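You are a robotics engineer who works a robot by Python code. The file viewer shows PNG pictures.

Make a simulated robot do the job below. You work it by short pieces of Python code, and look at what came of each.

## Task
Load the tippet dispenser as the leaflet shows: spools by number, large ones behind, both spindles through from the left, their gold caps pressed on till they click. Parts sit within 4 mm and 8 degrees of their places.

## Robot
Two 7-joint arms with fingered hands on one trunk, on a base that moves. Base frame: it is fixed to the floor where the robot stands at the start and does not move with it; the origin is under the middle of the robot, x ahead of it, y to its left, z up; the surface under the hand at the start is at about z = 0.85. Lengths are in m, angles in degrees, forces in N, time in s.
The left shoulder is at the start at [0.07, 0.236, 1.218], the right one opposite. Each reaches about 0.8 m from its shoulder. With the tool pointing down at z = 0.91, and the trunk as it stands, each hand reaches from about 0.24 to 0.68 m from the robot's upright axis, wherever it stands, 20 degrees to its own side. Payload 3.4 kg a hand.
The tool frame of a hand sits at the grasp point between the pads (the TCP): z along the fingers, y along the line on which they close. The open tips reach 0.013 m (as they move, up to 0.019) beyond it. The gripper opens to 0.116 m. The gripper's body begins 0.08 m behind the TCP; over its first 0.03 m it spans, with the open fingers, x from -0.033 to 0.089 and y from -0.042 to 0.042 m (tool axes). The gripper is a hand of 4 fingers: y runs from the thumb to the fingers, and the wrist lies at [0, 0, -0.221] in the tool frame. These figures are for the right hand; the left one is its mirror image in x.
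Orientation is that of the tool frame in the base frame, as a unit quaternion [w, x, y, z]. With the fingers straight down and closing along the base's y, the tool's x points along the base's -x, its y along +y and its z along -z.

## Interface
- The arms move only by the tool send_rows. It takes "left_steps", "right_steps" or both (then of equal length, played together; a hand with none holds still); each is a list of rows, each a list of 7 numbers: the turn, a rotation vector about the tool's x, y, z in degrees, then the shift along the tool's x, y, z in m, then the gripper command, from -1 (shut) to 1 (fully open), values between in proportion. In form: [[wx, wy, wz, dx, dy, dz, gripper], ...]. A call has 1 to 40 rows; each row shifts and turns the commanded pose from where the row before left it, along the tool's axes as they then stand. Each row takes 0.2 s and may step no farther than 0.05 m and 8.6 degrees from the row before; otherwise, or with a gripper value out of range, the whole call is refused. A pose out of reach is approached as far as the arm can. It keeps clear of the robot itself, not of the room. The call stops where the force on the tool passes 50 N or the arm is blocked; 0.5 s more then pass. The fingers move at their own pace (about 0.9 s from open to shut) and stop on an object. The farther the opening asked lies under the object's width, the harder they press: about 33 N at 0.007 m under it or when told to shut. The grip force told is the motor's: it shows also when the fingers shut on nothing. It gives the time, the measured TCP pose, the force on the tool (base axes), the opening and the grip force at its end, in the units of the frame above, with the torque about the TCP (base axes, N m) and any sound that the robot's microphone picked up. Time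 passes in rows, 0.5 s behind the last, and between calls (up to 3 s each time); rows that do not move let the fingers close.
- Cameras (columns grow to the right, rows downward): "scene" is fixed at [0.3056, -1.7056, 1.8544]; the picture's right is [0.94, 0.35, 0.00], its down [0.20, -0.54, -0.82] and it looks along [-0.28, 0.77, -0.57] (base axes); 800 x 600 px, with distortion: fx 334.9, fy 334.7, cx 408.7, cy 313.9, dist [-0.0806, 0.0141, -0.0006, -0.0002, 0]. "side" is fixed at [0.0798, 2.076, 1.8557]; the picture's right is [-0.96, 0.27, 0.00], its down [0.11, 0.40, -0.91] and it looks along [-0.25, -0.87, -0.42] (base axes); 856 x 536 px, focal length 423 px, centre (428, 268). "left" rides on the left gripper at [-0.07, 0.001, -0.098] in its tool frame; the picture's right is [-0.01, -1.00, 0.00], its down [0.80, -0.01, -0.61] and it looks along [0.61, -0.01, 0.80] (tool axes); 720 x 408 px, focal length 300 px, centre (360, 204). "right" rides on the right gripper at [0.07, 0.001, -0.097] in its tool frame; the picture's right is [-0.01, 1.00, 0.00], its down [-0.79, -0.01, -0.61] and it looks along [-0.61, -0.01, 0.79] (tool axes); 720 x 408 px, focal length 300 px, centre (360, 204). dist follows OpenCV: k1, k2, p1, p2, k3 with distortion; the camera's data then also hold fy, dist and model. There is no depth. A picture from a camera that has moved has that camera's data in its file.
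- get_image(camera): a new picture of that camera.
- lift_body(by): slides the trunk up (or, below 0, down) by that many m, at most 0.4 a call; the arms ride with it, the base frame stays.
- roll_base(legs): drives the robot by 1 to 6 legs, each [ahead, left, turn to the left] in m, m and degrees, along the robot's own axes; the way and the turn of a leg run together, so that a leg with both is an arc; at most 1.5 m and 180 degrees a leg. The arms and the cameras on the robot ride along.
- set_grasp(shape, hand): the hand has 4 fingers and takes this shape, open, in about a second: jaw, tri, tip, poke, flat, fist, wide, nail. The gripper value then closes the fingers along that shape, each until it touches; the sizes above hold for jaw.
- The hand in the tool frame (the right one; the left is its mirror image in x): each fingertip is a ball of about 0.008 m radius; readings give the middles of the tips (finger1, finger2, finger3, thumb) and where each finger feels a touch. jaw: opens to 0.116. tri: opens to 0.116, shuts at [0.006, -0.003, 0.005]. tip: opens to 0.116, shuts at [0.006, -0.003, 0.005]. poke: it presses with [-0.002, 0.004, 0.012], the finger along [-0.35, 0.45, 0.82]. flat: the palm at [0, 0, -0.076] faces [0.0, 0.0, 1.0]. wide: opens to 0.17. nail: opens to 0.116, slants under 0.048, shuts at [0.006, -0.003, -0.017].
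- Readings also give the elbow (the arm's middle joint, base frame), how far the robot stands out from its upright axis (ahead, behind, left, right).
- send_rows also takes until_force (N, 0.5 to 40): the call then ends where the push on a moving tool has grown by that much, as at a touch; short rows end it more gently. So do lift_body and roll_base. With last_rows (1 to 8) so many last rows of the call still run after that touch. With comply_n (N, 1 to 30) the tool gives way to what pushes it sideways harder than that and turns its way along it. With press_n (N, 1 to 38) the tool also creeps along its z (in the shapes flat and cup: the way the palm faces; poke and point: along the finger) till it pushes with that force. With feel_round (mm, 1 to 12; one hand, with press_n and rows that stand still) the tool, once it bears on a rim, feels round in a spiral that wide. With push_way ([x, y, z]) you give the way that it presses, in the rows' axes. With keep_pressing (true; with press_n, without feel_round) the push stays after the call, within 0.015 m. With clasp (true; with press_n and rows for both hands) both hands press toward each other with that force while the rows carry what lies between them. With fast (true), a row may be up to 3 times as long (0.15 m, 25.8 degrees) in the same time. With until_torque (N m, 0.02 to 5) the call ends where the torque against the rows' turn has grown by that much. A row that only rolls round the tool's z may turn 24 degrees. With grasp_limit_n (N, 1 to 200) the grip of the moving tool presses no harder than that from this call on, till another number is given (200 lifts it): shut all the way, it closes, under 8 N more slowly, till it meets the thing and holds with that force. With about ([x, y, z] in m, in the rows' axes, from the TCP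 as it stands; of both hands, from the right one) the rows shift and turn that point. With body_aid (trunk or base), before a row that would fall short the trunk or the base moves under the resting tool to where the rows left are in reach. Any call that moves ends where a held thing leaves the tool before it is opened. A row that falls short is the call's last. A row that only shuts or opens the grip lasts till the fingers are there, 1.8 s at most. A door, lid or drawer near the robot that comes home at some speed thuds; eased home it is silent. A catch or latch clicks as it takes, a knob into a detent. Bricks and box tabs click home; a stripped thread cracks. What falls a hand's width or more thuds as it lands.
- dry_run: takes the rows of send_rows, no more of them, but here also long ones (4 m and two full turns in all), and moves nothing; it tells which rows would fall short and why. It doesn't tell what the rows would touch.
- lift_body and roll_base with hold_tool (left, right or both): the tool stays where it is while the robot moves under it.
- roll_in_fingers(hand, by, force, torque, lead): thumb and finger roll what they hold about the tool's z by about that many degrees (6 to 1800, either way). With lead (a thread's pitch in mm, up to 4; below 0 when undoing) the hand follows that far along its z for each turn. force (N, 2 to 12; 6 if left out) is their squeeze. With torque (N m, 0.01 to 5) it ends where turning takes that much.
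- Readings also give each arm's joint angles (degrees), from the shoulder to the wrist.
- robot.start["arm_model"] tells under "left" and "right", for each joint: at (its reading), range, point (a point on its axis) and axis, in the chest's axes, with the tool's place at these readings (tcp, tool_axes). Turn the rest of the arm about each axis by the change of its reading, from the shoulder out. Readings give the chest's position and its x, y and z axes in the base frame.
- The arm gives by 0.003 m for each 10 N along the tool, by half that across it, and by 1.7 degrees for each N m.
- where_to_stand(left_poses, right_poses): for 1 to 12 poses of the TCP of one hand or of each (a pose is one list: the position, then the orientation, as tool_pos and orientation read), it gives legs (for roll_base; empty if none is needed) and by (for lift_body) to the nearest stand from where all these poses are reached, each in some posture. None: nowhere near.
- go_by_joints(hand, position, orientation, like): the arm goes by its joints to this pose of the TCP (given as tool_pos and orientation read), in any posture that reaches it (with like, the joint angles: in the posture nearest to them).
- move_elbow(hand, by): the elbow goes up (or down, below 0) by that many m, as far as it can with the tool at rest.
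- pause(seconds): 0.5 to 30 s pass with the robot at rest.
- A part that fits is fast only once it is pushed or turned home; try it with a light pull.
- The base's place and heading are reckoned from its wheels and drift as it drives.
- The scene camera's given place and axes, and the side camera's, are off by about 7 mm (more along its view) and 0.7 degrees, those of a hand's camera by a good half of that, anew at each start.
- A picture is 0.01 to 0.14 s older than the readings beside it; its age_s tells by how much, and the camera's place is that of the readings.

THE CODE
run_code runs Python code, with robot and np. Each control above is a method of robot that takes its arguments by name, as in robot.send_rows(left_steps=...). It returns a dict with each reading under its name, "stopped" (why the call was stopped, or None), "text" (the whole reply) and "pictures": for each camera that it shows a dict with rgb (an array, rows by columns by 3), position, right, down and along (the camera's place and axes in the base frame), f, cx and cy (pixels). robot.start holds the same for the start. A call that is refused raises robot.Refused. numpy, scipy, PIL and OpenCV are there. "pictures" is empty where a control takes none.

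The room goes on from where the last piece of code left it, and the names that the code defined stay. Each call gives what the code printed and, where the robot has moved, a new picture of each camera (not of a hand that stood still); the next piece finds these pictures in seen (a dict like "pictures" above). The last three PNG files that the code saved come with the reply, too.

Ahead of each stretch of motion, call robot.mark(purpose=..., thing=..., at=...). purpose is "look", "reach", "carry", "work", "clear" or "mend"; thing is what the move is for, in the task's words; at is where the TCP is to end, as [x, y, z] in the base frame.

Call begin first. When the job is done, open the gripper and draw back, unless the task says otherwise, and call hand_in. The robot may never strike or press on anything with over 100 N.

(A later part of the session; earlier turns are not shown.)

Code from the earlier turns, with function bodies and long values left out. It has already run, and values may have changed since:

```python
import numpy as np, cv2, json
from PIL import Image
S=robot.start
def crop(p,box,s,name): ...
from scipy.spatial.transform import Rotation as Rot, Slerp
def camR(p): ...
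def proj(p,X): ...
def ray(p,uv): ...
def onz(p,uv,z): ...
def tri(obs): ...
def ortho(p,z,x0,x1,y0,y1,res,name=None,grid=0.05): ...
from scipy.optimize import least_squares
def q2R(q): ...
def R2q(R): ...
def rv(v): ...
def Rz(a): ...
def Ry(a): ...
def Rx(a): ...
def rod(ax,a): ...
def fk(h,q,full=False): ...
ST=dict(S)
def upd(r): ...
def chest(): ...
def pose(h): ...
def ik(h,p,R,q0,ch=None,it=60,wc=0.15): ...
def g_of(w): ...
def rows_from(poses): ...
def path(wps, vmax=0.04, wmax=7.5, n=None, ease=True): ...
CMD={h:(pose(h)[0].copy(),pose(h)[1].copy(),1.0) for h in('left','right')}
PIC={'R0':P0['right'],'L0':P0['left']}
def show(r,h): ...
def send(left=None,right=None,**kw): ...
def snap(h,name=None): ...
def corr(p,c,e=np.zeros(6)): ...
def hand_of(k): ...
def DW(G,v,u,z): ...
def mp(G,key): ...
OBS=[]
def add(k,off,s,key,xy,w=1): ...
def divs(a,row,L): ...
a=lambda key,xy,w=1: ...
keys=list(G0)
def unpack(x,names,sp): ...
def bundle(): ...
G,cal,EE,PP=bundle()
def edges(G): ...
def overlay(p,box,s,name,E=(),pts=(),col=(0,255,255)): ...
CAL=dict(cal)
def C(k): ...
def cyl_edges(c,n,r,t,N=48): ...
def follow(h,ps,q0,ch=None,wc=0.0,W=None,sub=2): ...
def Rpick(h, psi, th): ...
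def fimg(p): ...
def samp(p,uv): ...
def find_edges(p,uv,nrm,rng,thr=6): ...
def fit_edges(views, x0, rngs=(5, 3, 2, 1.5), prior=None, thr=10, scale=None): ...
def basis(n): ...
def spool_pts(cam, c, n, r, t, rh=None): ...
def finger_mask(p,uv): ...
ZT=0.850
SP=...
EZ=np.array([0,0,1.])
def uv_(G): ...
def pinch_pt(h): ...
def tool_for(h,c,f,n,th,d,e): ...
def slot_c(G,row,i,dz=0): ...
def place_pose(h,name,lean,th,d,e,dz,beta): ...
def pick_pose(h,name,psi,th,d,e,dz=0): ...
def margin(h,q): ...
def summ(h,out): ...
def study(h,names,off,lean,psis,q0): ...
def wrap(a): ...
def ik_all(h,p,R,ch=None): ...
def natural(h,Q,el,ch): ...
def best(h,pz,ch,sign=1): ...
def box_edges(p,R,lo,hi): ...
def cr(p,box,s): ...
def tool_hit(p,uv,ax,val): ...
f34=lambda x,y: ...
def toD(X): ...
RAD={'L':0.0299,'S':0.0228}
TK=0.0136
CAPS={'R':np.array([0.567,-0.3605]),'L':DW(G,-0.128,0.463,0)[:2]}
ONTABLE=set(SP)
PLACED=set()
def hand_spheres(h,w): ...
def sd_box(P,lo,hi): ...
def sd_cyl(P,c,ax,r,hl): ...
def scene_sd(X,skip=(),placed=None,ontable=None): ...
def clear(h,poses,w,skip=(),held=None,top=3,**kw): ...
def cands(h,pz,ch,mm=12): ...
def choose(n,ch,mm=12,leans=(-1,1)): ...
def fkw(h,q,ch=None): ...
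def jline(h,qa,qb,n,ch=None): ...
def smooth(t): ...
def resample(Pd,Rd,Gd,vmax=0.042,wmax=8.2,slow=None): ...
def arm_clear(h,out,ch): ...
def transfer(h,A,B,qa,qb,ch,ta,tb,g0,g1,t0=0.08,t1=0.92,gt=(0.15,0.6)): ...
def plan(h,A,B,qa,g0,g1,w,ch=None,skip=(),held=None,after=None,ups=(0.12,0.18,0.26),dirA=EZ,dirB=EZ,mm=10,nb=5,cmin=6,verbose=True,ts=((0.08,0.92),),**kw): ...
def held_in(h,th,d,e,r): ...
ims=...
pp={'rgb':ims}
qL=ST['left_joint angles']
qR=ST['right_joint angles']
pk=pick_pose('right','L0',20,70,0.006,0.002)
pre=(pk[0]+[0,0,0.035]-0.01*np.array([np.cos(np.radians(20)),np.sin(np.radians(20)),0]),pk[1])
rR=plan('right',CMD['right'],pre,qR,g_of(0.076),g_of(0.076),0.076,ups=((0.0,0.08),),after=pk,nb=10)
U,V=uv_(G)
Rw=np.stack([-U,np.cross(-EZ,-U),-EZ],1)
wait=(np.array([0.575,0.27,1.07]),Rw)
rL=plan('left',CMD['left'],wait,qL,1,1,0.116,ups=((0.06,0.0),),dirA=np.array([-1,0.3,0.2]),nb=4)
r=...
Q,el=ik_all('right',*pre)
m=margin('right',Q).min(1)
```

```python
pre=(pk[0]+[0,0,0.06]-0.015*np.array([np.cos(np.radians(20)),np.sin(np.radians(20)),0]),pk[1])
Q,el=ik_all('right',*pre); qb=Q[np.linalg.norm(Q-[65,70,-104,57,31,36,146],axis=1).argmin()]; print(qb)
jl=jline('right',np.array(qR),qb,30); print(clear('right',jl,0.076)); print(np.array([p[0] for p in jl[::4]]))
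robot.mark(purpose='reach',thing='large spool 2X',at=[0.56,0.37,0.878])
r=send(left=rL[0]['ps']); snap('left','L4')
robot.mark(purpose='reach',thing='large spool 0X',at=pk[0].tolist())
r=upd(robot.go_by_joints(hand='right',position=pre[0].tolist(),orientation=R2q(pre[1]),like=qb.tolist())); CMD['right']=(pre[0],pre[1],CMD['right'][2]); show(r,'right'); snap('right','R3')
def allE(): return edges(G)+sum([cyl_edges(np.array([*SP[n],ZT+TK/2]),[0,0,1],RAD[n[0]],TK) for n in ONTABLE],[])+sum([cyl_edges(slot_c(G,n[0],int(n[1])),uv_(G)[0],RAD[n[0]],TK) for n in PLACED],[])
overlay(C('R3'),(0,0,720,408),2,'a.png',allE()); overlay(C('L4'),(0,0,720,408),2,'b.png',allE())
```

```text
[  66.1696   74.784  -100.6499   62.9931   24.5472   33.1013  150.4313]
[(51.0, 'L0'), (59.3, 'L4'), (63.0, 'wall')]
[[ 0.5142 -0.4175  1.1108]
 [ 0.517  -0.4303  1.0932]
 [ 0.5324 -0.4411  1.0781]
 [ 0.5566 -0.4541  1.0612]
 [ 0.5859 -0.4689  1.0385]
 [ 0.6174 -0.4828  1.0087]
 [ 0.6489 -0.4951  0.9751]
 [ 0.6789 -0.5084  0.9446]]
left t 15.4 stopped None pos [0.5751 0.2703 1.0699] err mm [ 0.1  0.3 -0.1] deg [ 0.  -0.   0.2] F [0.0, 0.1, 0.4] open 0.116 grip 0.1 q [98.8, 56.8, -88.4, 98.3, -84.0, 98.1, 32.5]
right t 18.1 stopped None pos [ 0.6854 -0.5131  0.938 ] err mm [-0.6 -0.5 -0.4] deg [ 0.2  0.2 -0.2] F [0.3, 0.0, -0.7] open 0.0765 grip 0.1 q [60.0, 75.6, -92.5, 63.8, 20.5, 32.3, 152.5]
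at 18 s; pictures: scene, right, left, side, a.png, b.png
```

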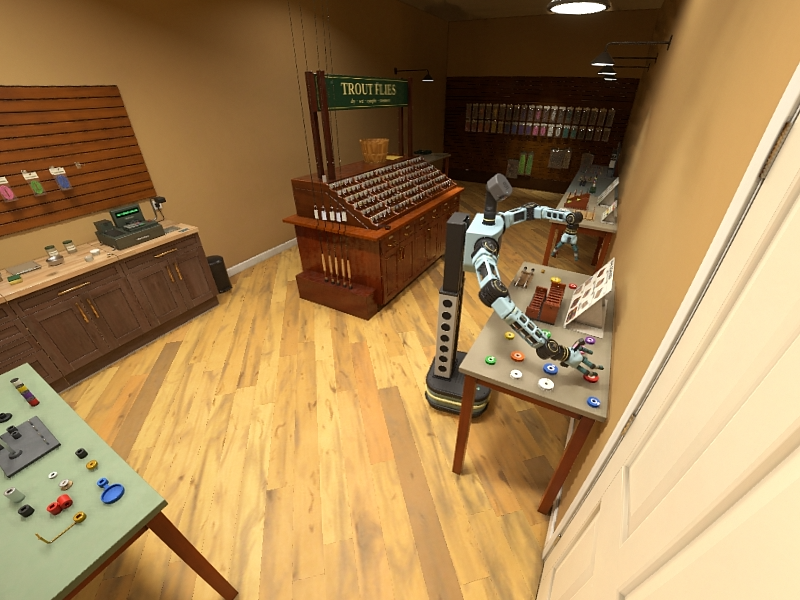

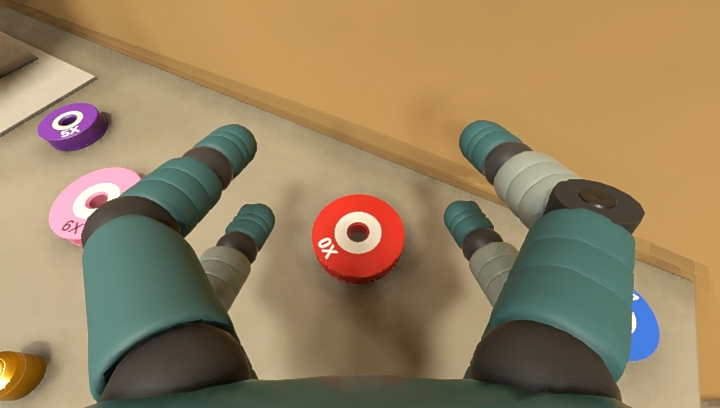

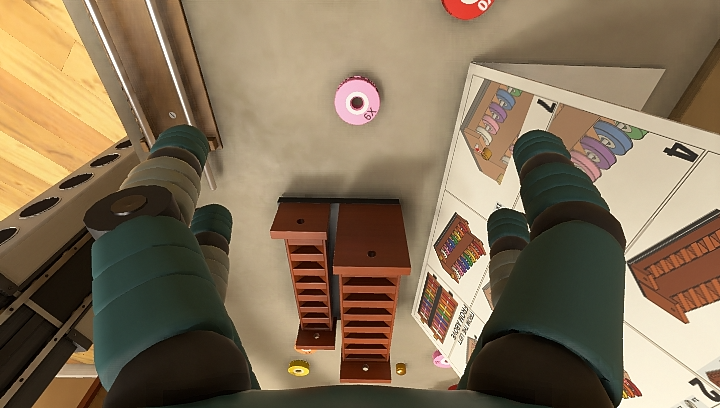

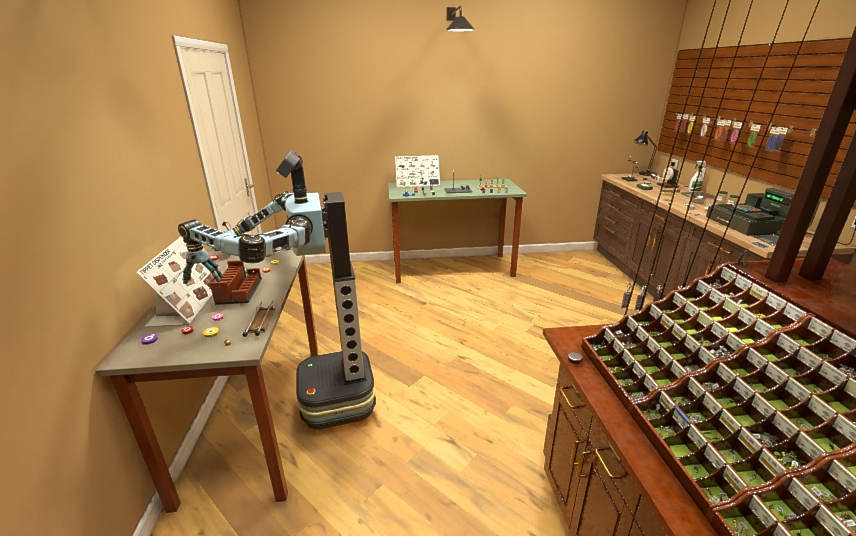

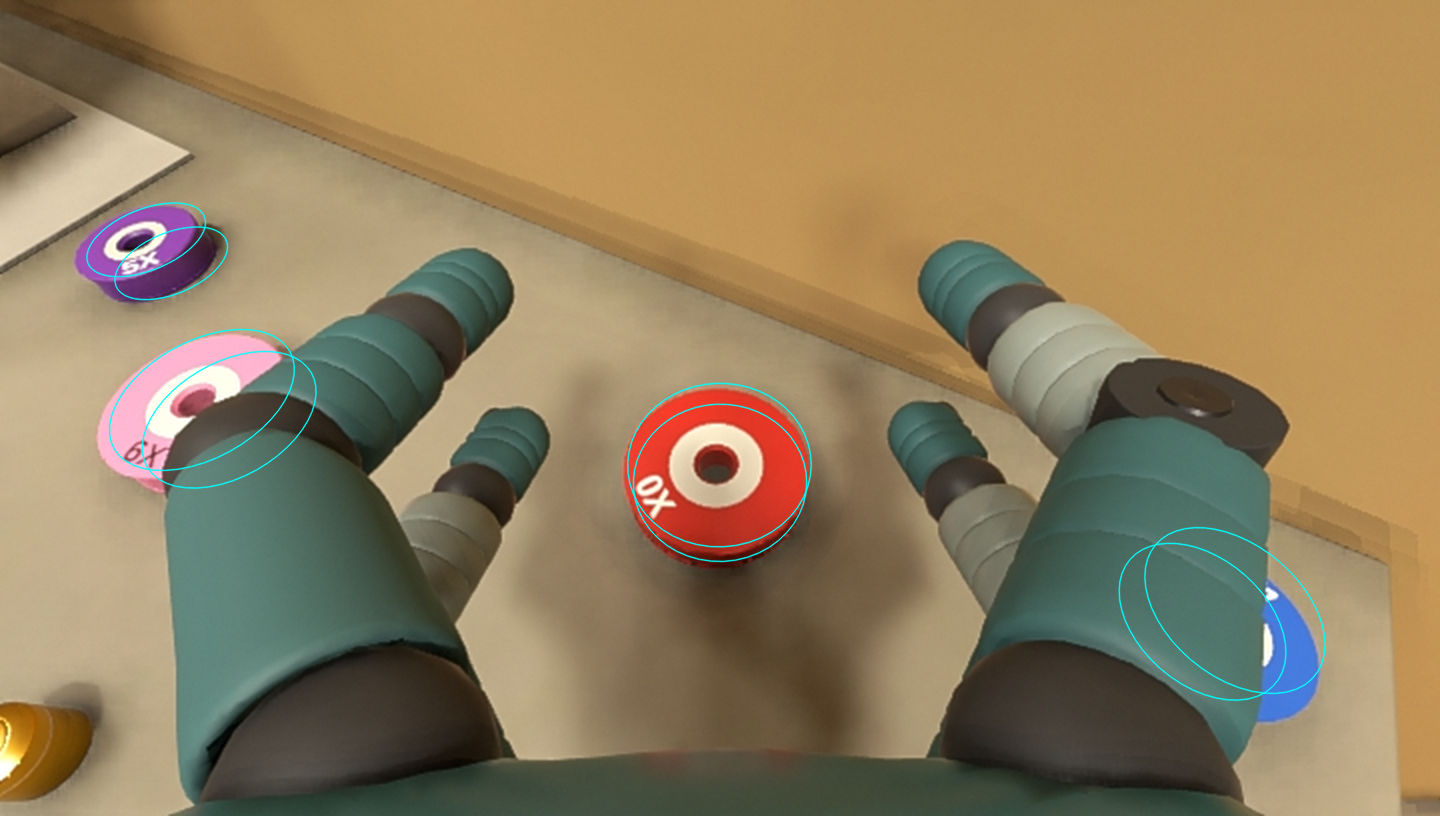

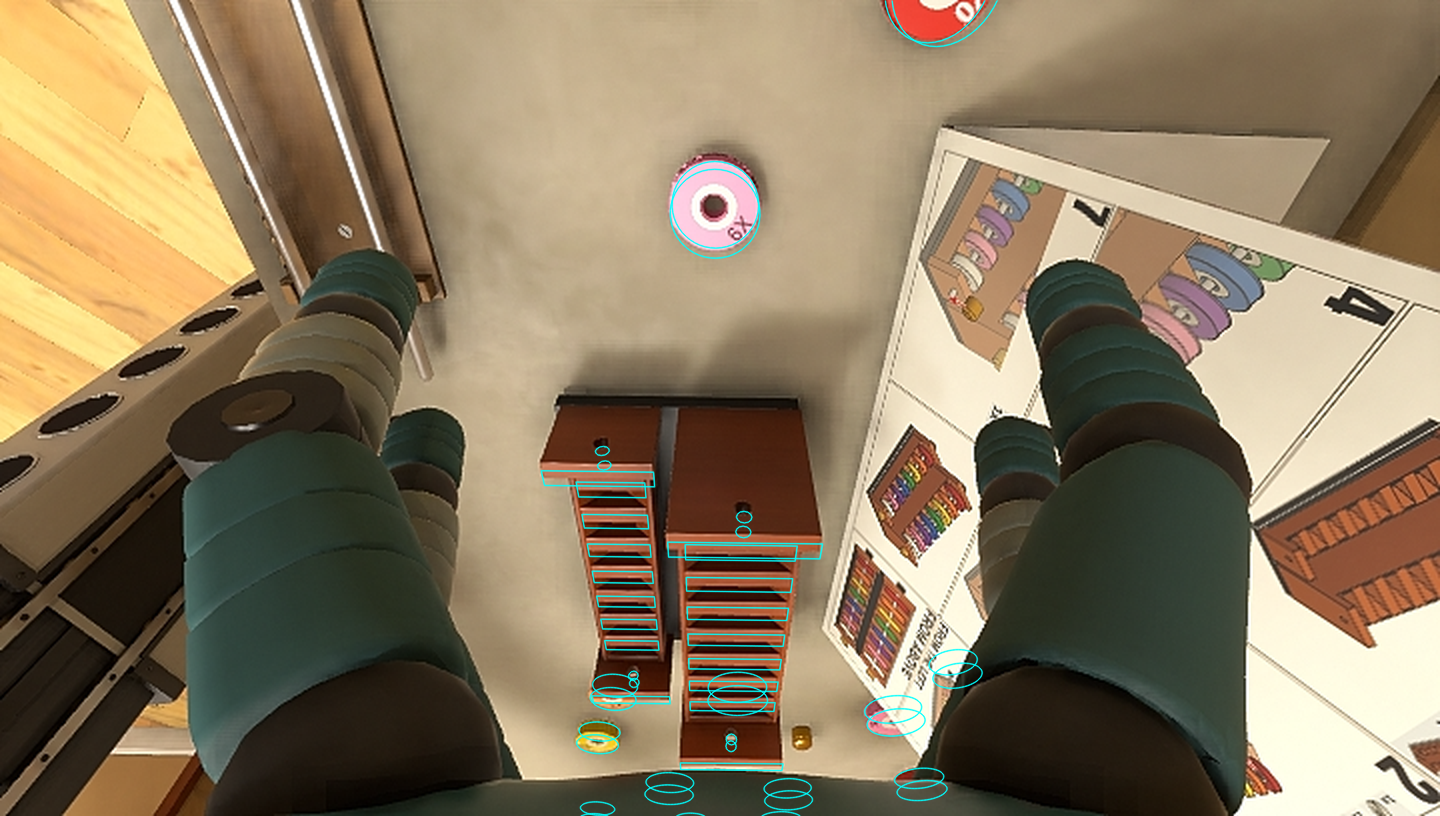

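```python
crop(PIC['L4'],(255,185,425,400),5,'a.png')
Image.fromarray(np.hstack([cr(PIC['R1'],(540,10,720,210),4.5),cr(PIC['R2'],(540,0,720,200),4.5)])).save('b.png')
crop(PIC['R3'],(190,105,530,300),4.5,'c.png')
```

```text
at 18 s; pictures: a.png, b.png, c.png
```

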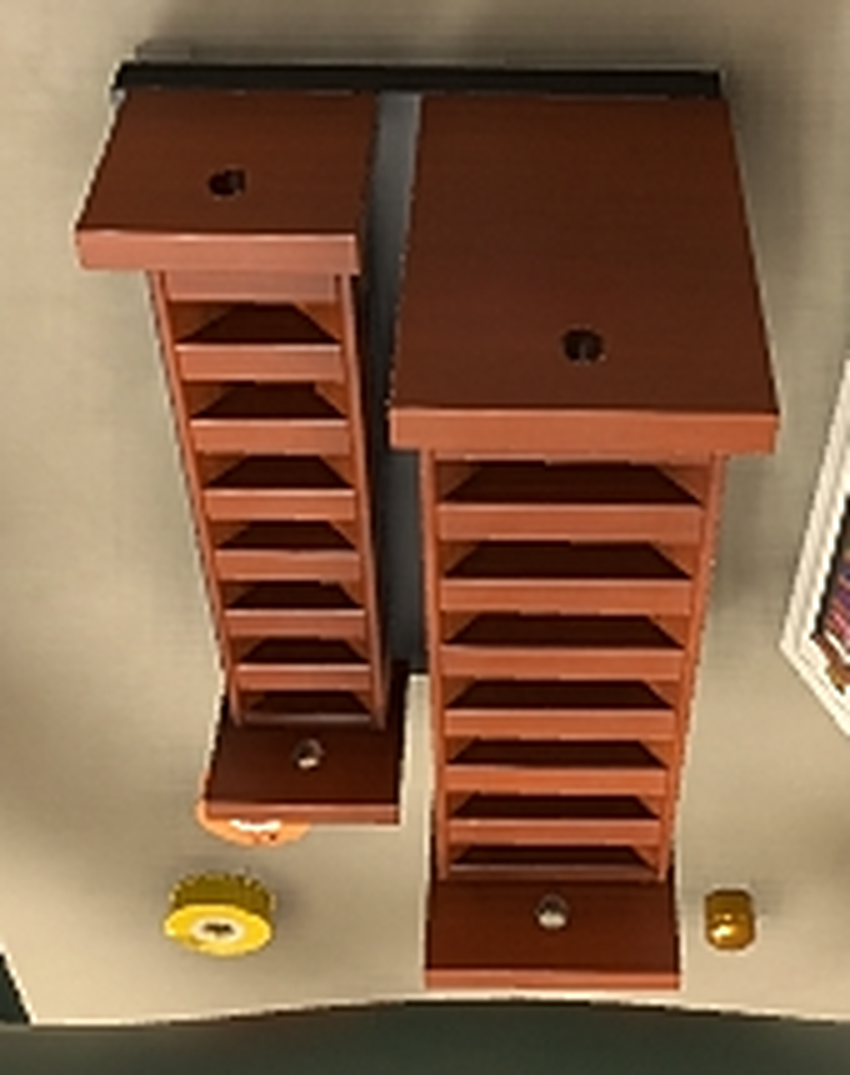

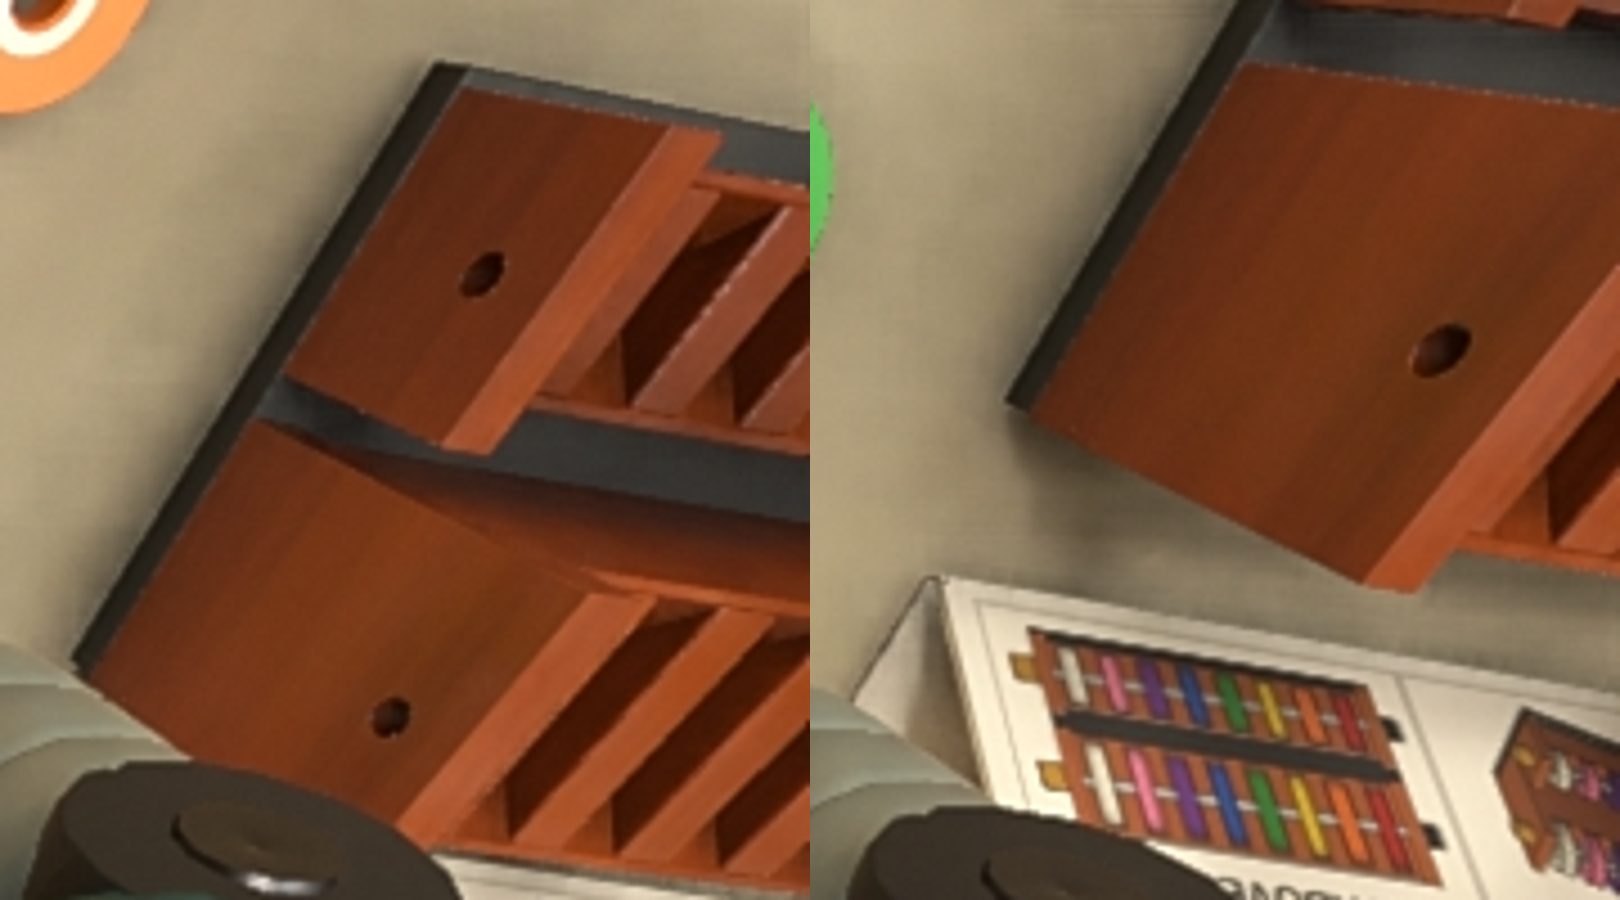

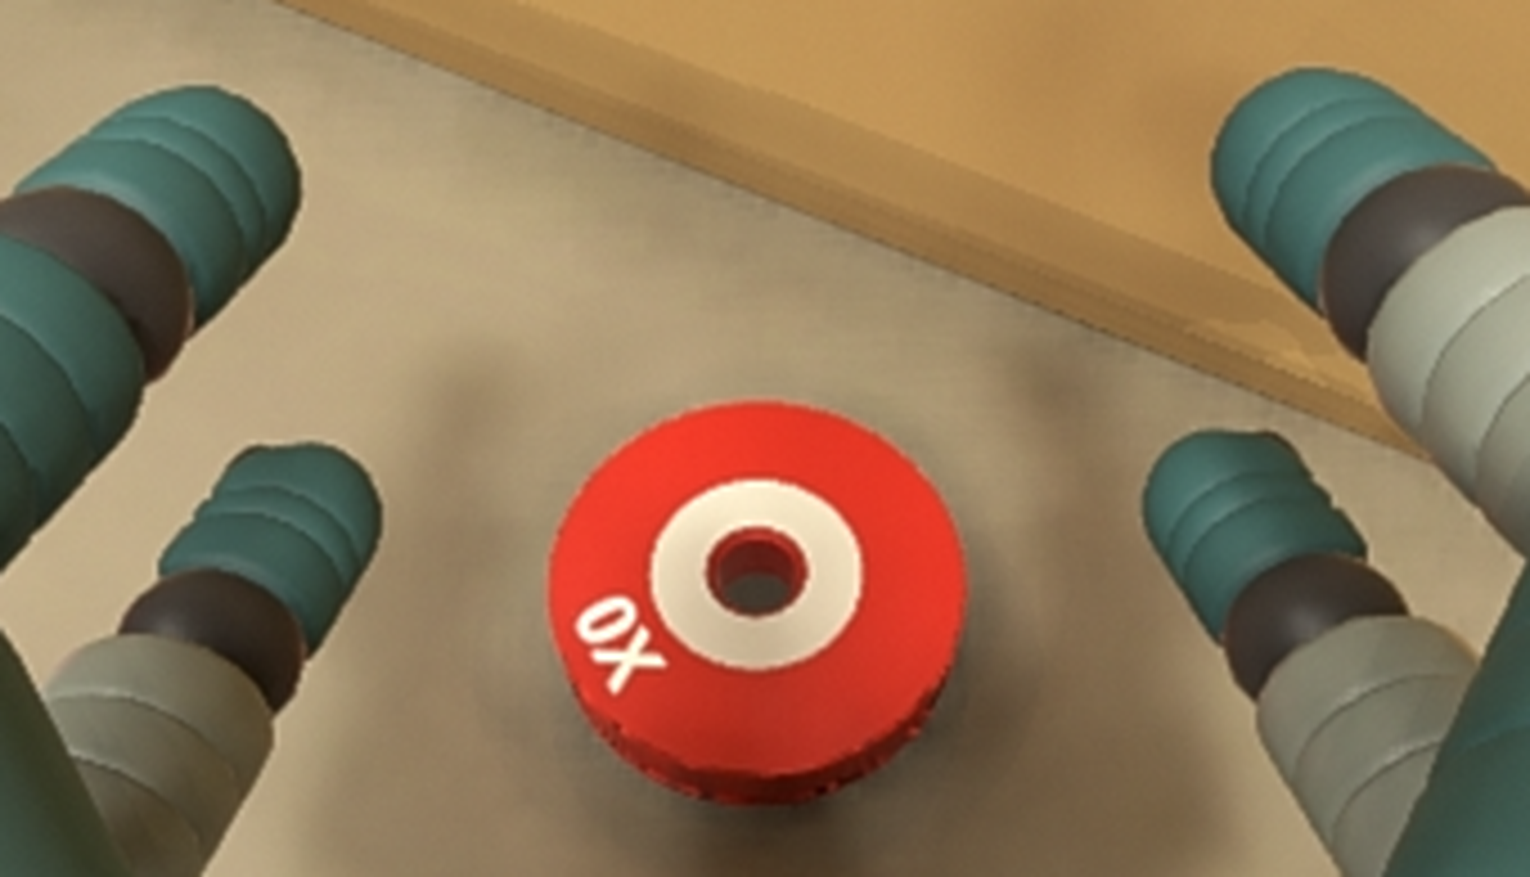

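```python
_mp=mp
def mp(G,key):
    if key[0]=='holeo': return DW(G,0 if key[1]=='R' else G['vF'],key[2]*G['Lo'],G['zh'+key[1]])
    return _mp(G,key)
a=lambda key,xy,w=1: add('L4',(255,185),5,key,xy,w)
for key,xy in [(('F',1,-1,'o'),(76,229)),(('F',1,1,'o'),(358,234)),(('F',1,-1,'i'),(79,268)),(('F',1,1,'i'),(359,273)),(('R',1,-1,'o'),(389,407)),(('R',1,1,'o'),(779,413)),(('R',1,-1,'i'),(391,448)),(('R',1,1,'i'),(775,453)),(('R',-1,-1,'o'),(426,985)),(('R',-1,1,'o'),(679,988)),(('F',-1,1,'o'),(399,822)),(('F',-1,-1,'o'),(208,819))]: a(('wall',)+key,xy)
a(('holeo','F',1),(227,182));a(('holeo','R',1),(582,345));a(('hole','F',-1),(308,753));a(('hole','R',-1),(552,912))
a=lambda key,xy,w=1: add('R1',(540,10),4.5,key,xy,w)
for key,xy in [(('F',-1,-1,'o'),(671,125)),(('F',-1,-1,'i'),(725,131)),(('F',-1,1,'o'),(440,447)),(('F',-1,1,'i'),(490,455)),(('R',-1,-1,'o'),(592,591)),(('R',-1,-1,'i'),(657,596))]: a(('wall',)+key,xy)
a(('holeo','F',-1),(482,274));a(('holeo','R',-1),(390,717))
a=lambda key,xy,w=1: add('R2',(540-810/4.5,0),4.5,key,xy,w)
a(('wall','R',-1,1,'o'),(1364,585));a(('wall','R',-1,1,'i'),(1419,591));a(('holeo','R',-1),(1440,350))
def hub_px(k,n,guess=None):
    cam=C(k); r0=RAD[n[0]]; c=np.array([*SP[n],ZT+TK]) if guess is None else onz(cam,guess,ZT+TK)
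    def v(x):
        P,Tn,m=spool_pts(cam,np.array([x[0],x[1],x[2]-TK/2]),EZ,r0,TK,x[3]); m[72:144]=False
        rad=P[:72]-[x[0],x[1],x[2]]; m[:72]=((cam['position']-P[:72])*rad).sum(1)<0
        return cam,P,Tn,m
    x,e,N,_=fit_edges([v],[*c,r0*0.51],rngs=(3,2,1.5,1.5),prior=lambda y:[(y[2]-c[2])/0.02,(y[3]-r0*0.51)/0.001])
    return proj(cam,x[:3]),e,N
SPO={}
for k,L in dict(R0=['L0','L1','L3','L4','L6','S1','S2','S3','S5'],R1=['L0','L1','L4','L6','S1'],R2=['L0','L3','L4','L6'],R3=[('L0',(358,232)),('S5',(67,121)),('L6',(97,201))],L0=['S1','S2'],L1=['L3','S6','S2','L2'],L15=['S5'],L2=['L0','S0','S5'],L3=['S0','L0'],L4=[('S6',(357,103)),('S2',(298.5,371))]).items():
    for n in L:
        g=None
        if isinstance(n,tuple): n,g=n
        uv,e,N=hub_px(k,n,g); SPO.setdefault(n,[]).append((k,uv)); print(k,n,np.round(uv,1),round(e,2),N,end=' | ')
print()
def tip_obs(k):
    cam=C(k); t,R=cam['tool']; tips=np.array(PIC[k].get('tips',S[hand_of(k)+'_fingertips'])); out=[]
    yy=np.abs(tips[:,1]).mean()
    for tp in tips:
        tp=np.array([0.019*np.sign(tp[0]),yy*np.sign(tp[1]),0.005]); fd=tp-[tp[0],0.053*np.sign(tp[1]),-0.045]; fd/=np.linalg.norm(fd)
        c=t+R@tp; d=c-cam['position']; L=np.linalg.norm(d); d/=L; f=R@fd; a=f-d*(f@d); a/=np.linalg.norm(a); b=np.cross(d,a)
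        th=np.radians(np.linspace(-80,80,21)); rad=np.outer(np.cos(th),a)+np.outer(np.sin(th),b)
        uv=proj(cam,c+0.008*rad); nr=proj(cam,c+0.009*rad)-uv; nr/=np.linalg.norm(nr,axis=1,keepdims=True)
        s=np.arange(-9,9.01,0.25); prof=samp(cam,uv[:,None]+s[None,:,None]*nr[:,None]); teal=(prof[...,1]-prof[...,0])/(prof.sum(-1)+30)
        pts=[]
        for i in range(len(th)):
            if teal[i,:8].min()>0.04 and teal[i,-8:].max()<0:
                g=np.linalg.norm(prof[i,4:]-prof[i,:-4],axis=-1); j0=np.where(teal[i]>0.02)[0].max(); lo=max(j0-8,0); j=lo+g[lo:j0+4].argmax(); pts.append(uv[i]+s[j+2]*nr[i])
        if len(pts)>8: out.append((k,tp,fd,np.array(pts)))
    return out
TIPS=sum([tip_obs(k) for k in('R0','R1','R3','L1','L3')],[]); print([(t[0],len(t[3])) for t in TIPS])
MOVED={'R2','R3','L3','L4'}
def bundle2(wt=1.0,init=None):
    names=sorted({o[0] for o in OBS}|{o[0] for v in SPO.values() for o in v}); sp=list(SPO); nk=len(keys)
    x0=np.r_[[G[k] for k in keys],CAL['left'],CAL['right'],np.zeros(6*len(names)),np.concatenate([[*SP[n],ZT+TK] for n in sp]),0,0,0,0.008,0]
    def cams(x):
        Gx,cal,e,P=unpack(x,names,sp); out={}
        for n in names:
            c=corr(PIC[n],cal[hand_of(n)],e[n])
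            if n not in MOVED:
                Rb=Rz(x[-3]); c['position']=Rb@c['position']+[x[-5],x[-4],0]
                for a_ in('right','down','along'): c[a_]=Rb@c[a_]
            out[n]=c
        return Gx,cal,e,P,out
    def f(x):
        Gx,cal,e,P,Cc=cams(x)
        r=[(proj(Cc[k],mp(Gx,key))-uv)*w/0.4 for k,key,uv,w in OBS]
        r+=[(proj(Cc[k],P[n])-uv)/0.3 for n in sp for k,uv in SPO[n]]
        r+=[cal[h]/np.r_[[0.0025]*3,[0.3]*3] for h in cal]+[e[n]/np.r_[[0.0005]*3,[0.08]*3] for n in names]
        r+=[[(P[n][2]-Gx['zt']-TK)/0.0003] for n in sp]+[x[-5:-2]/[0.002,0.002,0.2],[x[-1]/0.001,(x[-2]-0.008)/0.001]]
        for k,tp,fd,pts in TIPS:
            cam=corr(PIC[k],cal[hand_of(k)]); t,R=cam['tool']; d=t+R@(tp+fd*x[-1])-cam['position']
            r.append(wt*(np.linalg.norm(np.cross(ray(cam,pts),d),axis=1)-x[-2])/0.0015)
        return np.concatenate(r)
    s=least_squares(f,x0,x_scale='jac',loss='soft_l1'); sd=np.sqrt(np.diag(np.linalg.inv(s.jac.T@s.jac)))
    Gx,cal,e,P,Cc=cams(s.x)
    print('rms',np.sqrt(np.mean(s.fun**2)),'max',np.abs(s.fun).max(),'base',s.x[-5:])
    print({k:(round(float(Gx[k]),4),round(float(sd[i]),4)) for i,k in enumerate(keys)}); print(cal); print(sd[nk:nk+12])
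    return Gx,cal,e,P,Cc
b0=bundle2(0); b1=bundle2(1); print(b1[2]); print(b1[3])
```

```text
R0 L0 [301.2 268.5] 0.11 109 | R0 L1 [297.3 128.1] 0.05 112 | R0 L3 [432.8 190.4] 0.09 110 | R0 L4 [286.2 205.7] 0.11 109 | R0 L6 [388.  255.3] 0.09 110 | R0 S1 [459.6 120.9] 0.04 110 | R0 S2 [396.9  92.7] 0.07 112 | R0 S3 [231.7  43.7] 0.09 111 | R0 S5 [427.9 274. ] 0.21 106 | R1 L0 [307.3 246.2] 0.1 110 | R1 L1 [305.2  21. ] 0.06 103 | R1 L4 [288. 153.] 0.08 111 | R1 L6 [422.3 227.7] 0.07 110 | R1 S1 [550.3   8.5] 0.07 68 | R2 L0 [299.8 202.3] 0.07 110 | R2 L3 [515.   49.5] 0.07 109 | R2 L4 [275.2  81.2] 0.06 113 | R2 L6 [429.  179.2] 0.07 111 | R3 L0 [358.1 232. ] 0.11 116 | R3 S5 [ 67.7 120.2] 0.09 110 | R3 L6 [ 96.8 200.2] 0.09 94 | L0 S1 [553.6  78.8] 0.1 109 | L0 S2 [614.4 114.4] 0.08 110 | L1 L3 [578.5  73.3] 0.14 111 | L1 S6 [120.6  46.1] 0.09 110 | L1 S2 [629.3 217.4] 0.12 106 | L1 L2 [ 2.1 47. ] 0.04 36 | L15 S5 [518.   30.9] 0.13 101 | L2 L0 [662.5 192. ] 0.1 109 | L2 S0 [ 64.9 267. ] 0.12 108 | L2 S5 [487.7 195.2] 0.26 102 | L3 S0 [ 25.7 344.1] 0.1 96 | L3 L0 [710.5 242.6] 0.11 63 | L4 S6 [357.1 103.9] 0.1 111 | L4 S2 [298.8 370.9] 0.14 108 | 
[('R0', 18), ('R0', 21), ('R1', 14), ('R1', 21), ('R1', 21), ('R1', 15), ('R3', 21), ('R3', 21), ('R3', 21), ('R3', 21), ('L1', 21), ('L1', 21), ('L1', 17), ('L1', 21), ('L3', 21), ('L3', 20), ('L3', 17), ('L3', 21)]
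rms 0.6048283214278869 max 6.584090467888757 base [ 0.0005  0.0011 -0.012   0.008   0.    ]
{'x': (0.5396, 0.0006), 'y': (-0.0201, 0.0006), 'yaw': (-9.6128, 0.0891), 'zt': (0.8504, 0.0008), 'pitch': (0.0299, 0.0001), 'dw': (0.0134, 0.0001), 'Li': (0.1199, 0.0002), 'Lo': (0.1316, 0.0002), 'vF': (-0.082, 0.0002), 'zdR': (0.9403, 0.0009), 'zdF': (0.8907, 0.001), 'hdR': (0.032, 0.0001), 'hdF': (0.0218, 0.0001), 'zwR': (0.9679, 0.0008), 'zwF': (0.9176, 0.0008), 'hwR': (0.0387, 0.0001), 'hwF': (0.0318, 0.0001), 'zhR': (0.9502, 0.0008), 'zhF': (0.9002, 0.0008)}
{'left': array([ 0.0008,  0.0006, -0.    ,  0.0748, -0.0886, -0.3291]), 'right': array([-0.0012,  0.0031, -0.0001,  0.3785,  0.4152,  0.4508])}
[0.0009 0.0007 0.0009 0.0805 0.0747 0.0894 0.0008 0.0009 0.001  0.1462 0.1188 0.1063]
rms 0.6744087593410958 max 6.780582726354396 base [ 0.      0.0012 -0.0221  0.0077 -0.0009]
{'x': (0.5396, 0.0005), 'y': (-0.0198, 0.0005), 'yaw': (-9.652, 0.0724), 'zt': (0.8508, 0.0006), 'pitch': (0.0299, 0.0001), 'dw': (0.0134, 0.0001), 'Li': (0.12, 0.0002), 'Lo': (0.1318, 0.0002), 'vF': (-0.082, 0.0002), 'zdR': (0.9408, 0.0007), 'zdF': (0.8912, 0.0009), 'hdR': (0.032, 0.0001), 'hdF': (0.0218, 0.0001), 'zwR': (0.9683, 0.0005), 'zwF': (0.9179, 0.0006), 'hwR': (0.0388, 0.0001), 'hwF': (0.0318, 0.0001), 'zhR': (0.9506, 0.0006), 'zhF': (0.9005, 0.0007)}
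{'left': array([ 0.0009,  0.0002, -0.001 ,  0.0615, -0.1177, -0.327 ]), 'right': array([ 0.0004,  0.003 , -0.0012,  0.3225,  0.2691,  0.4443])}
[0.0003 0.0004 0.0004 0.0761 0.0715 0.0734 0.0003 0.0006 0.0006 0.1131 0.0956 0.0803]
{'L0': array([-0.0004, -0.    ,  0.0002, -0.007 , -0.0928, -0.0054]), 'L1': array([ 0.0004,  0.0002,  0.0001, -0.0323,  0.1114,  0.0474]), 'L15': array([0.    , 0.    , 0.0002, 0.0726, 0.0733, 0.0271]), 'L2': array([-0.0004, -0.0001,  0.0001,  0.0175, -0.0231, -0.0059]), 'L3': array([-0.    ,  0.0001, -0.0001, -0.0134, -0.0273, -0.0618]), 'L4': array([-0.    ,  0.0002,  0.    , -0.0327, -0.0587,  0.0083]), 'R0': array([-0.    ,  0.0001, -0.0005, -0.0162,  0.0508, -0.0286]), 'R1': array([-0.0002,  0.0001,  0.0005,  0.012 , -0.0497,  0.0278]), 'R2': array([-0.0004,  0.0001, -0.0002,  0.0064, -0.0676,  0.0053]), 'R3': array([-0.0004, -0.0002,  0.0003,  0.023 ,  0.0055,  0.0425])}
{'L0': array([ 0.7028, -0.505 ,  0.8642]), 'L1': array([ 0.3929, -0.4697,  0.8644]), 'L3': array([ 0.5094, -0.2534,  0.8644]), 'L4': array([ 0.5365, -0.5094,  0.8644]), 'L6': array([ 0.6674, -0.3239,  0.8645]), 'S1': array([ 0.3862, -0.2305,  0.8645]), 'S2': array([ 0.344 , -0.3252,  0.8645]), 'S3': array([ 0.2803, -0.5365,  0.8644]), 'S5': array([ 0.7237, -0.2368,  0.8649]), 'S6': array([0.5657, 0.2378, 0.8643]), 'L2': array([0.572 , 0.3638, 0.8644]), 'S0': array([0.6737, 0.3173, 0.8644])}
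at 18 s; pictures: none, as the robot has not moved
```

```python
G,CAL,EE,PP,CC=b1; G=dict(G); CAL=dict(CAL); ZT=0.8506; U,V=uv_(G)
for n in SP: SP[n]=tuple(PP[n][:2]) if n in PP else (SP[n][0]-0.002,SP[n][1]+0.002)
CAPS['R']=CAPS['R']+[-0.002,0.002]
def camc(p,h): return corr(p,CAL[h])
def locate(h,n,p,rngs=(6,3,2,1.5)):
    cam=camc(p,h); r0=RAD[n[0]]
    def v(x):
        P,Tn,m=spool_pts(cam,np.array([x[0],x[1],x[2]-TK/2]),EZ,r0,TK,x[3]); m[72:144]=False
        rad=P[:72]-[x[0],x[1],x[2]]; m[:72]=((cam['position']-P[:72])*rad).sum(1)<0.0005
        if n[1]=='7': m[144:]=False
        return cam,P,Tn,m
    x,e,N,_=fit_edges([v],[*SP[n],ZT+TK,r0*0.505],rngs=rngs,prior=lambda y:[(y[2]-ZT-TK)/0.0003,(y[3]-r0*0.505)/0.001])
    print('locate',n,x,'was',np.array(SP[n]),round(e,2),N); return x
x=locate('right','L0',PIC['R3']); SP['L0']=tuple(x[:2])
def line(A,B,g0,g1,mid=None,**kw):
    t=np.linspace(0,1,60); M=(A[0]+B[0])/2 if mid is None else mid
    Pd=((1-t)**2)[:,None]*A[0]+(2*t*(1-t))[:,None]*M+(t**2)[:,None]*B[0]
    return resample(Pd,Slerp([0,1],Rot.from_matrix(np.array([A[1],B[1]])))(t).as_matrix(),g0+(g1-g0)*np.clip(t*1.5,0,1),**kw)
pk=pick_pose('right','L0',20,70,0.006,0.0024)
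ps=line(CMD['right'],pk,CMD['right'][2],g_of(0.072),mid=pk[0]+[0,0,0.03]); print(len(ps),clear('right',ps,0.072))
robot.mark(purpose='reach',thing='large spool 0X',at=pk[0].tolist())
r=send(right=ps); snap('right','R4'); x=locate('right','L0',PIC['R4'])
print(ST['right_fingertips'],ST['right_torque'])
overlay(C('R4'),(160,80,560,330),3.5,'a.png',allE())
```

```text
locate L0 [ 0.7032 -0.5054  0.863   0.0153] was [ 0.7028 -0.505 ] 0.12 120
6 [(6.5, 'L0'), (6.7, 'table'), (18.2, 'L4')]
right t 19.5 stopped None pos [ 0.7004 -0.5061  0.8801] err mm [1.2 0.7 0.7] deg [0.  0.1 0. ] F [1.0, -0.8, 0.1] open 0.072 grip 0.0 q [55.6, 63.7, -95.4, 48.5, 29.8, 38.1, 145.1]
locate L0 [ 0.7037 -0.5051  0.8632  0.0153] was [ 0.7032 -0.5054] 0.12 123
[[0.0191, 0.0433, 0.0053], [-0.019, 0.0451, 0.0049], [-0.0185, -0.0437, 0.0048], [0.019, -0.0441, 0.0036]] [-0.01, 0.0, -0.01]
at 19 s; pictures: scene, right, side, a.png
```

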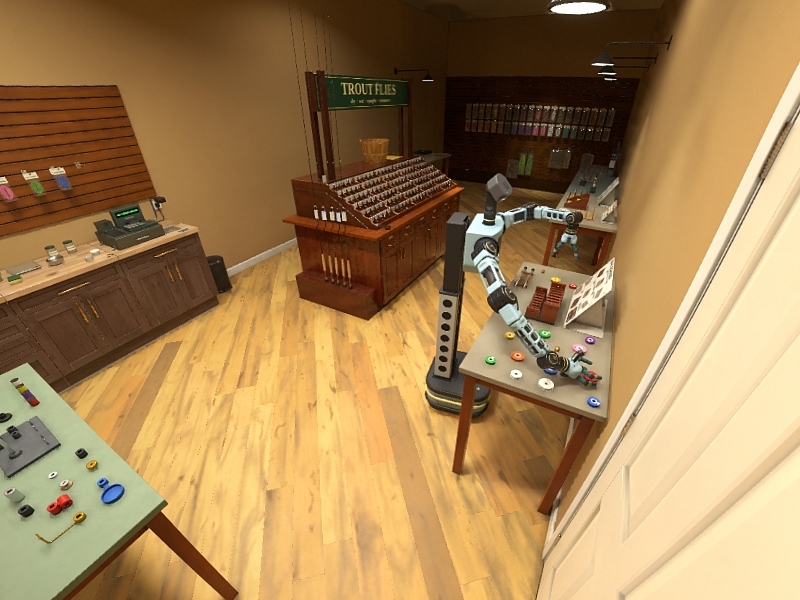

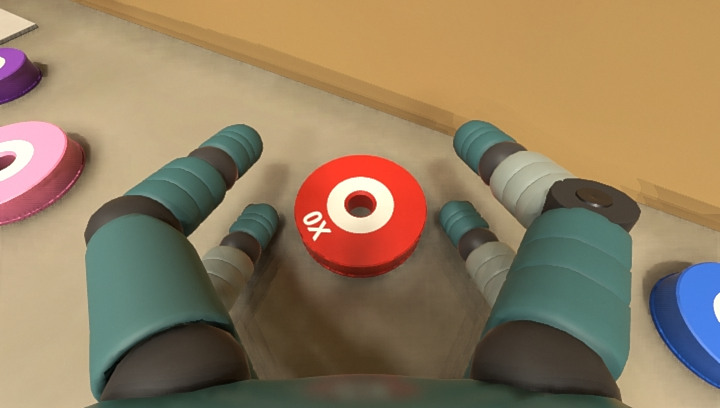

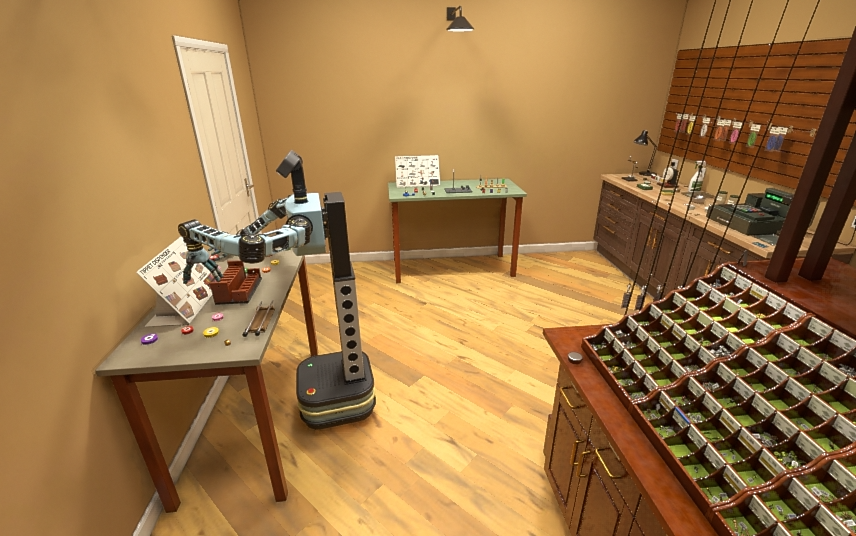

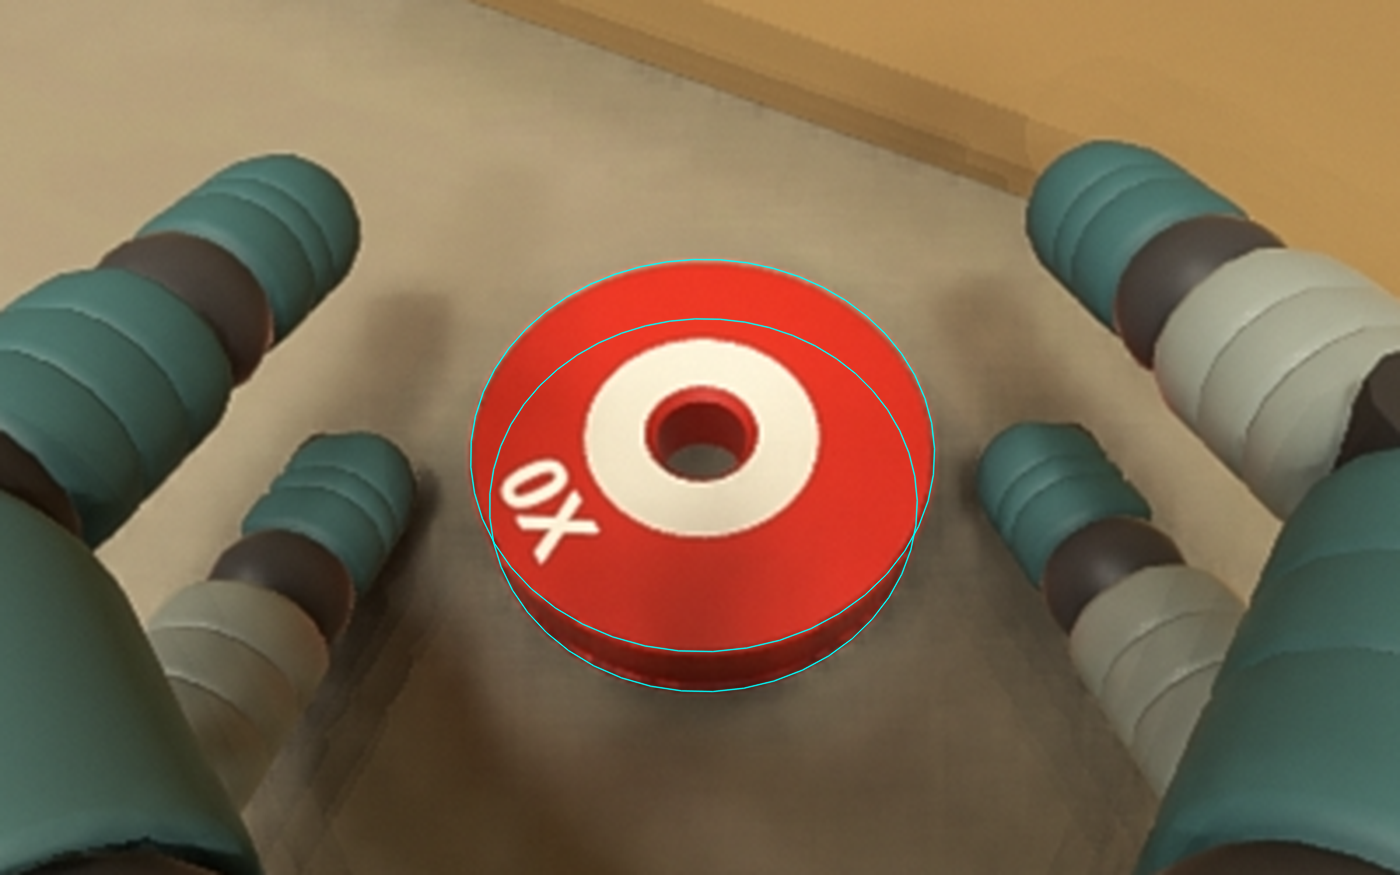

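```python
p,R,g=CMD['right']; p2=p+[0,0,-0.0014]
robot.mark(purpose='reach',thing='large spool 0X',at=p2.tolist())
gc=g_of(0.055)
r=send(right=[(p,R,g),(p2,R,g_of(0.066)),(p2,R,gc),(p2,R,gc)]); print(r['text']); snap('right','R5')
overlay(C('R5'),(160,80,560,330),3.5,'a.png',allE())
```

```text
right t 21.0 stopped None pos [ 0.6977 -0.5069  0.8801] err mm [-1.5 -0.1  2.1] deg [-0.   0.2 -0.2] F [-0.6, 0.2, 0.5] open 0.0549 grip 0.0 q [55.4, 63.7, -95.3, 48.4, 29.9, 38.2, 144.9]
clock: 21.0
left_tool_pos: [0.5749, 0.2699, 1.0697]
left_orientation: [0.0, -0.646, 0.763, 0.0]
left_force: [0.0, -0.1, -0.4]
left_mean force: [-0.07, -0.08, 0.36]
left_torque: [0.01, 0.01, 0.01]
left_opening: 0.116
left_grip_force: 0.2
left_shape: jaw
left_fingertips: [[-0.0193, 0.0661, 0.0046], [0.0187, 0.0667, 0.005], [0.0191, -0.0662, 0.0055], [-0.0185, -0.0659, 0.0049]]
left_joint angles: [98.6, 56.9, -88.4, 98.5, -84.1, 97.9, 32.6]
left_elbow: [0.3276, 0.4489, 1.2459]
right_tool_pos: [0.6977, -0.5069, 0.8801]
right_orientation: [-0.099, 0.808, 0.141, 0.564]
right_force: [-0.6, 0.2, 0.5]
right_mean force: [-0.25, -0.18, 0.09]
right_torque: [-0.01, 0.0, -0.02]
right_opening: 0.0549
right_grip_force: 0.0
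right_shape: tip
right_fingertips: [[0.0188, 0.035, 0.0052], [-0.0192, 0.0359, 0.0049], [-0.0188, -0.0366, 0.0046], [0.0193, -0.0348, 0.005]]
right_joint angles: [55.4, 63.7, -95.3, 48.4, 29.9, 38.2, 144.9]
right_elbow: [0.2756, -0.4701, 1.1351]
right joints allow a turn about the tool's z of: [30.0, -340.0]
trunk travel left (down, up): [-0.726, 0.214]
robot x, y, heading: [0.088, -0.0015, -0.1]
stands out: [0.646, 0.263, 0.514, 0.634]
chest position: [0.0916, -0.001, 1.219]
chest axes: [[1.0, -0.0004, -0.0027], [0.0004, 1.0, 0.0007], [0.0027, -0.0007, 1.0]]
at 21 s; pictures: scene, right, side, a.png
```

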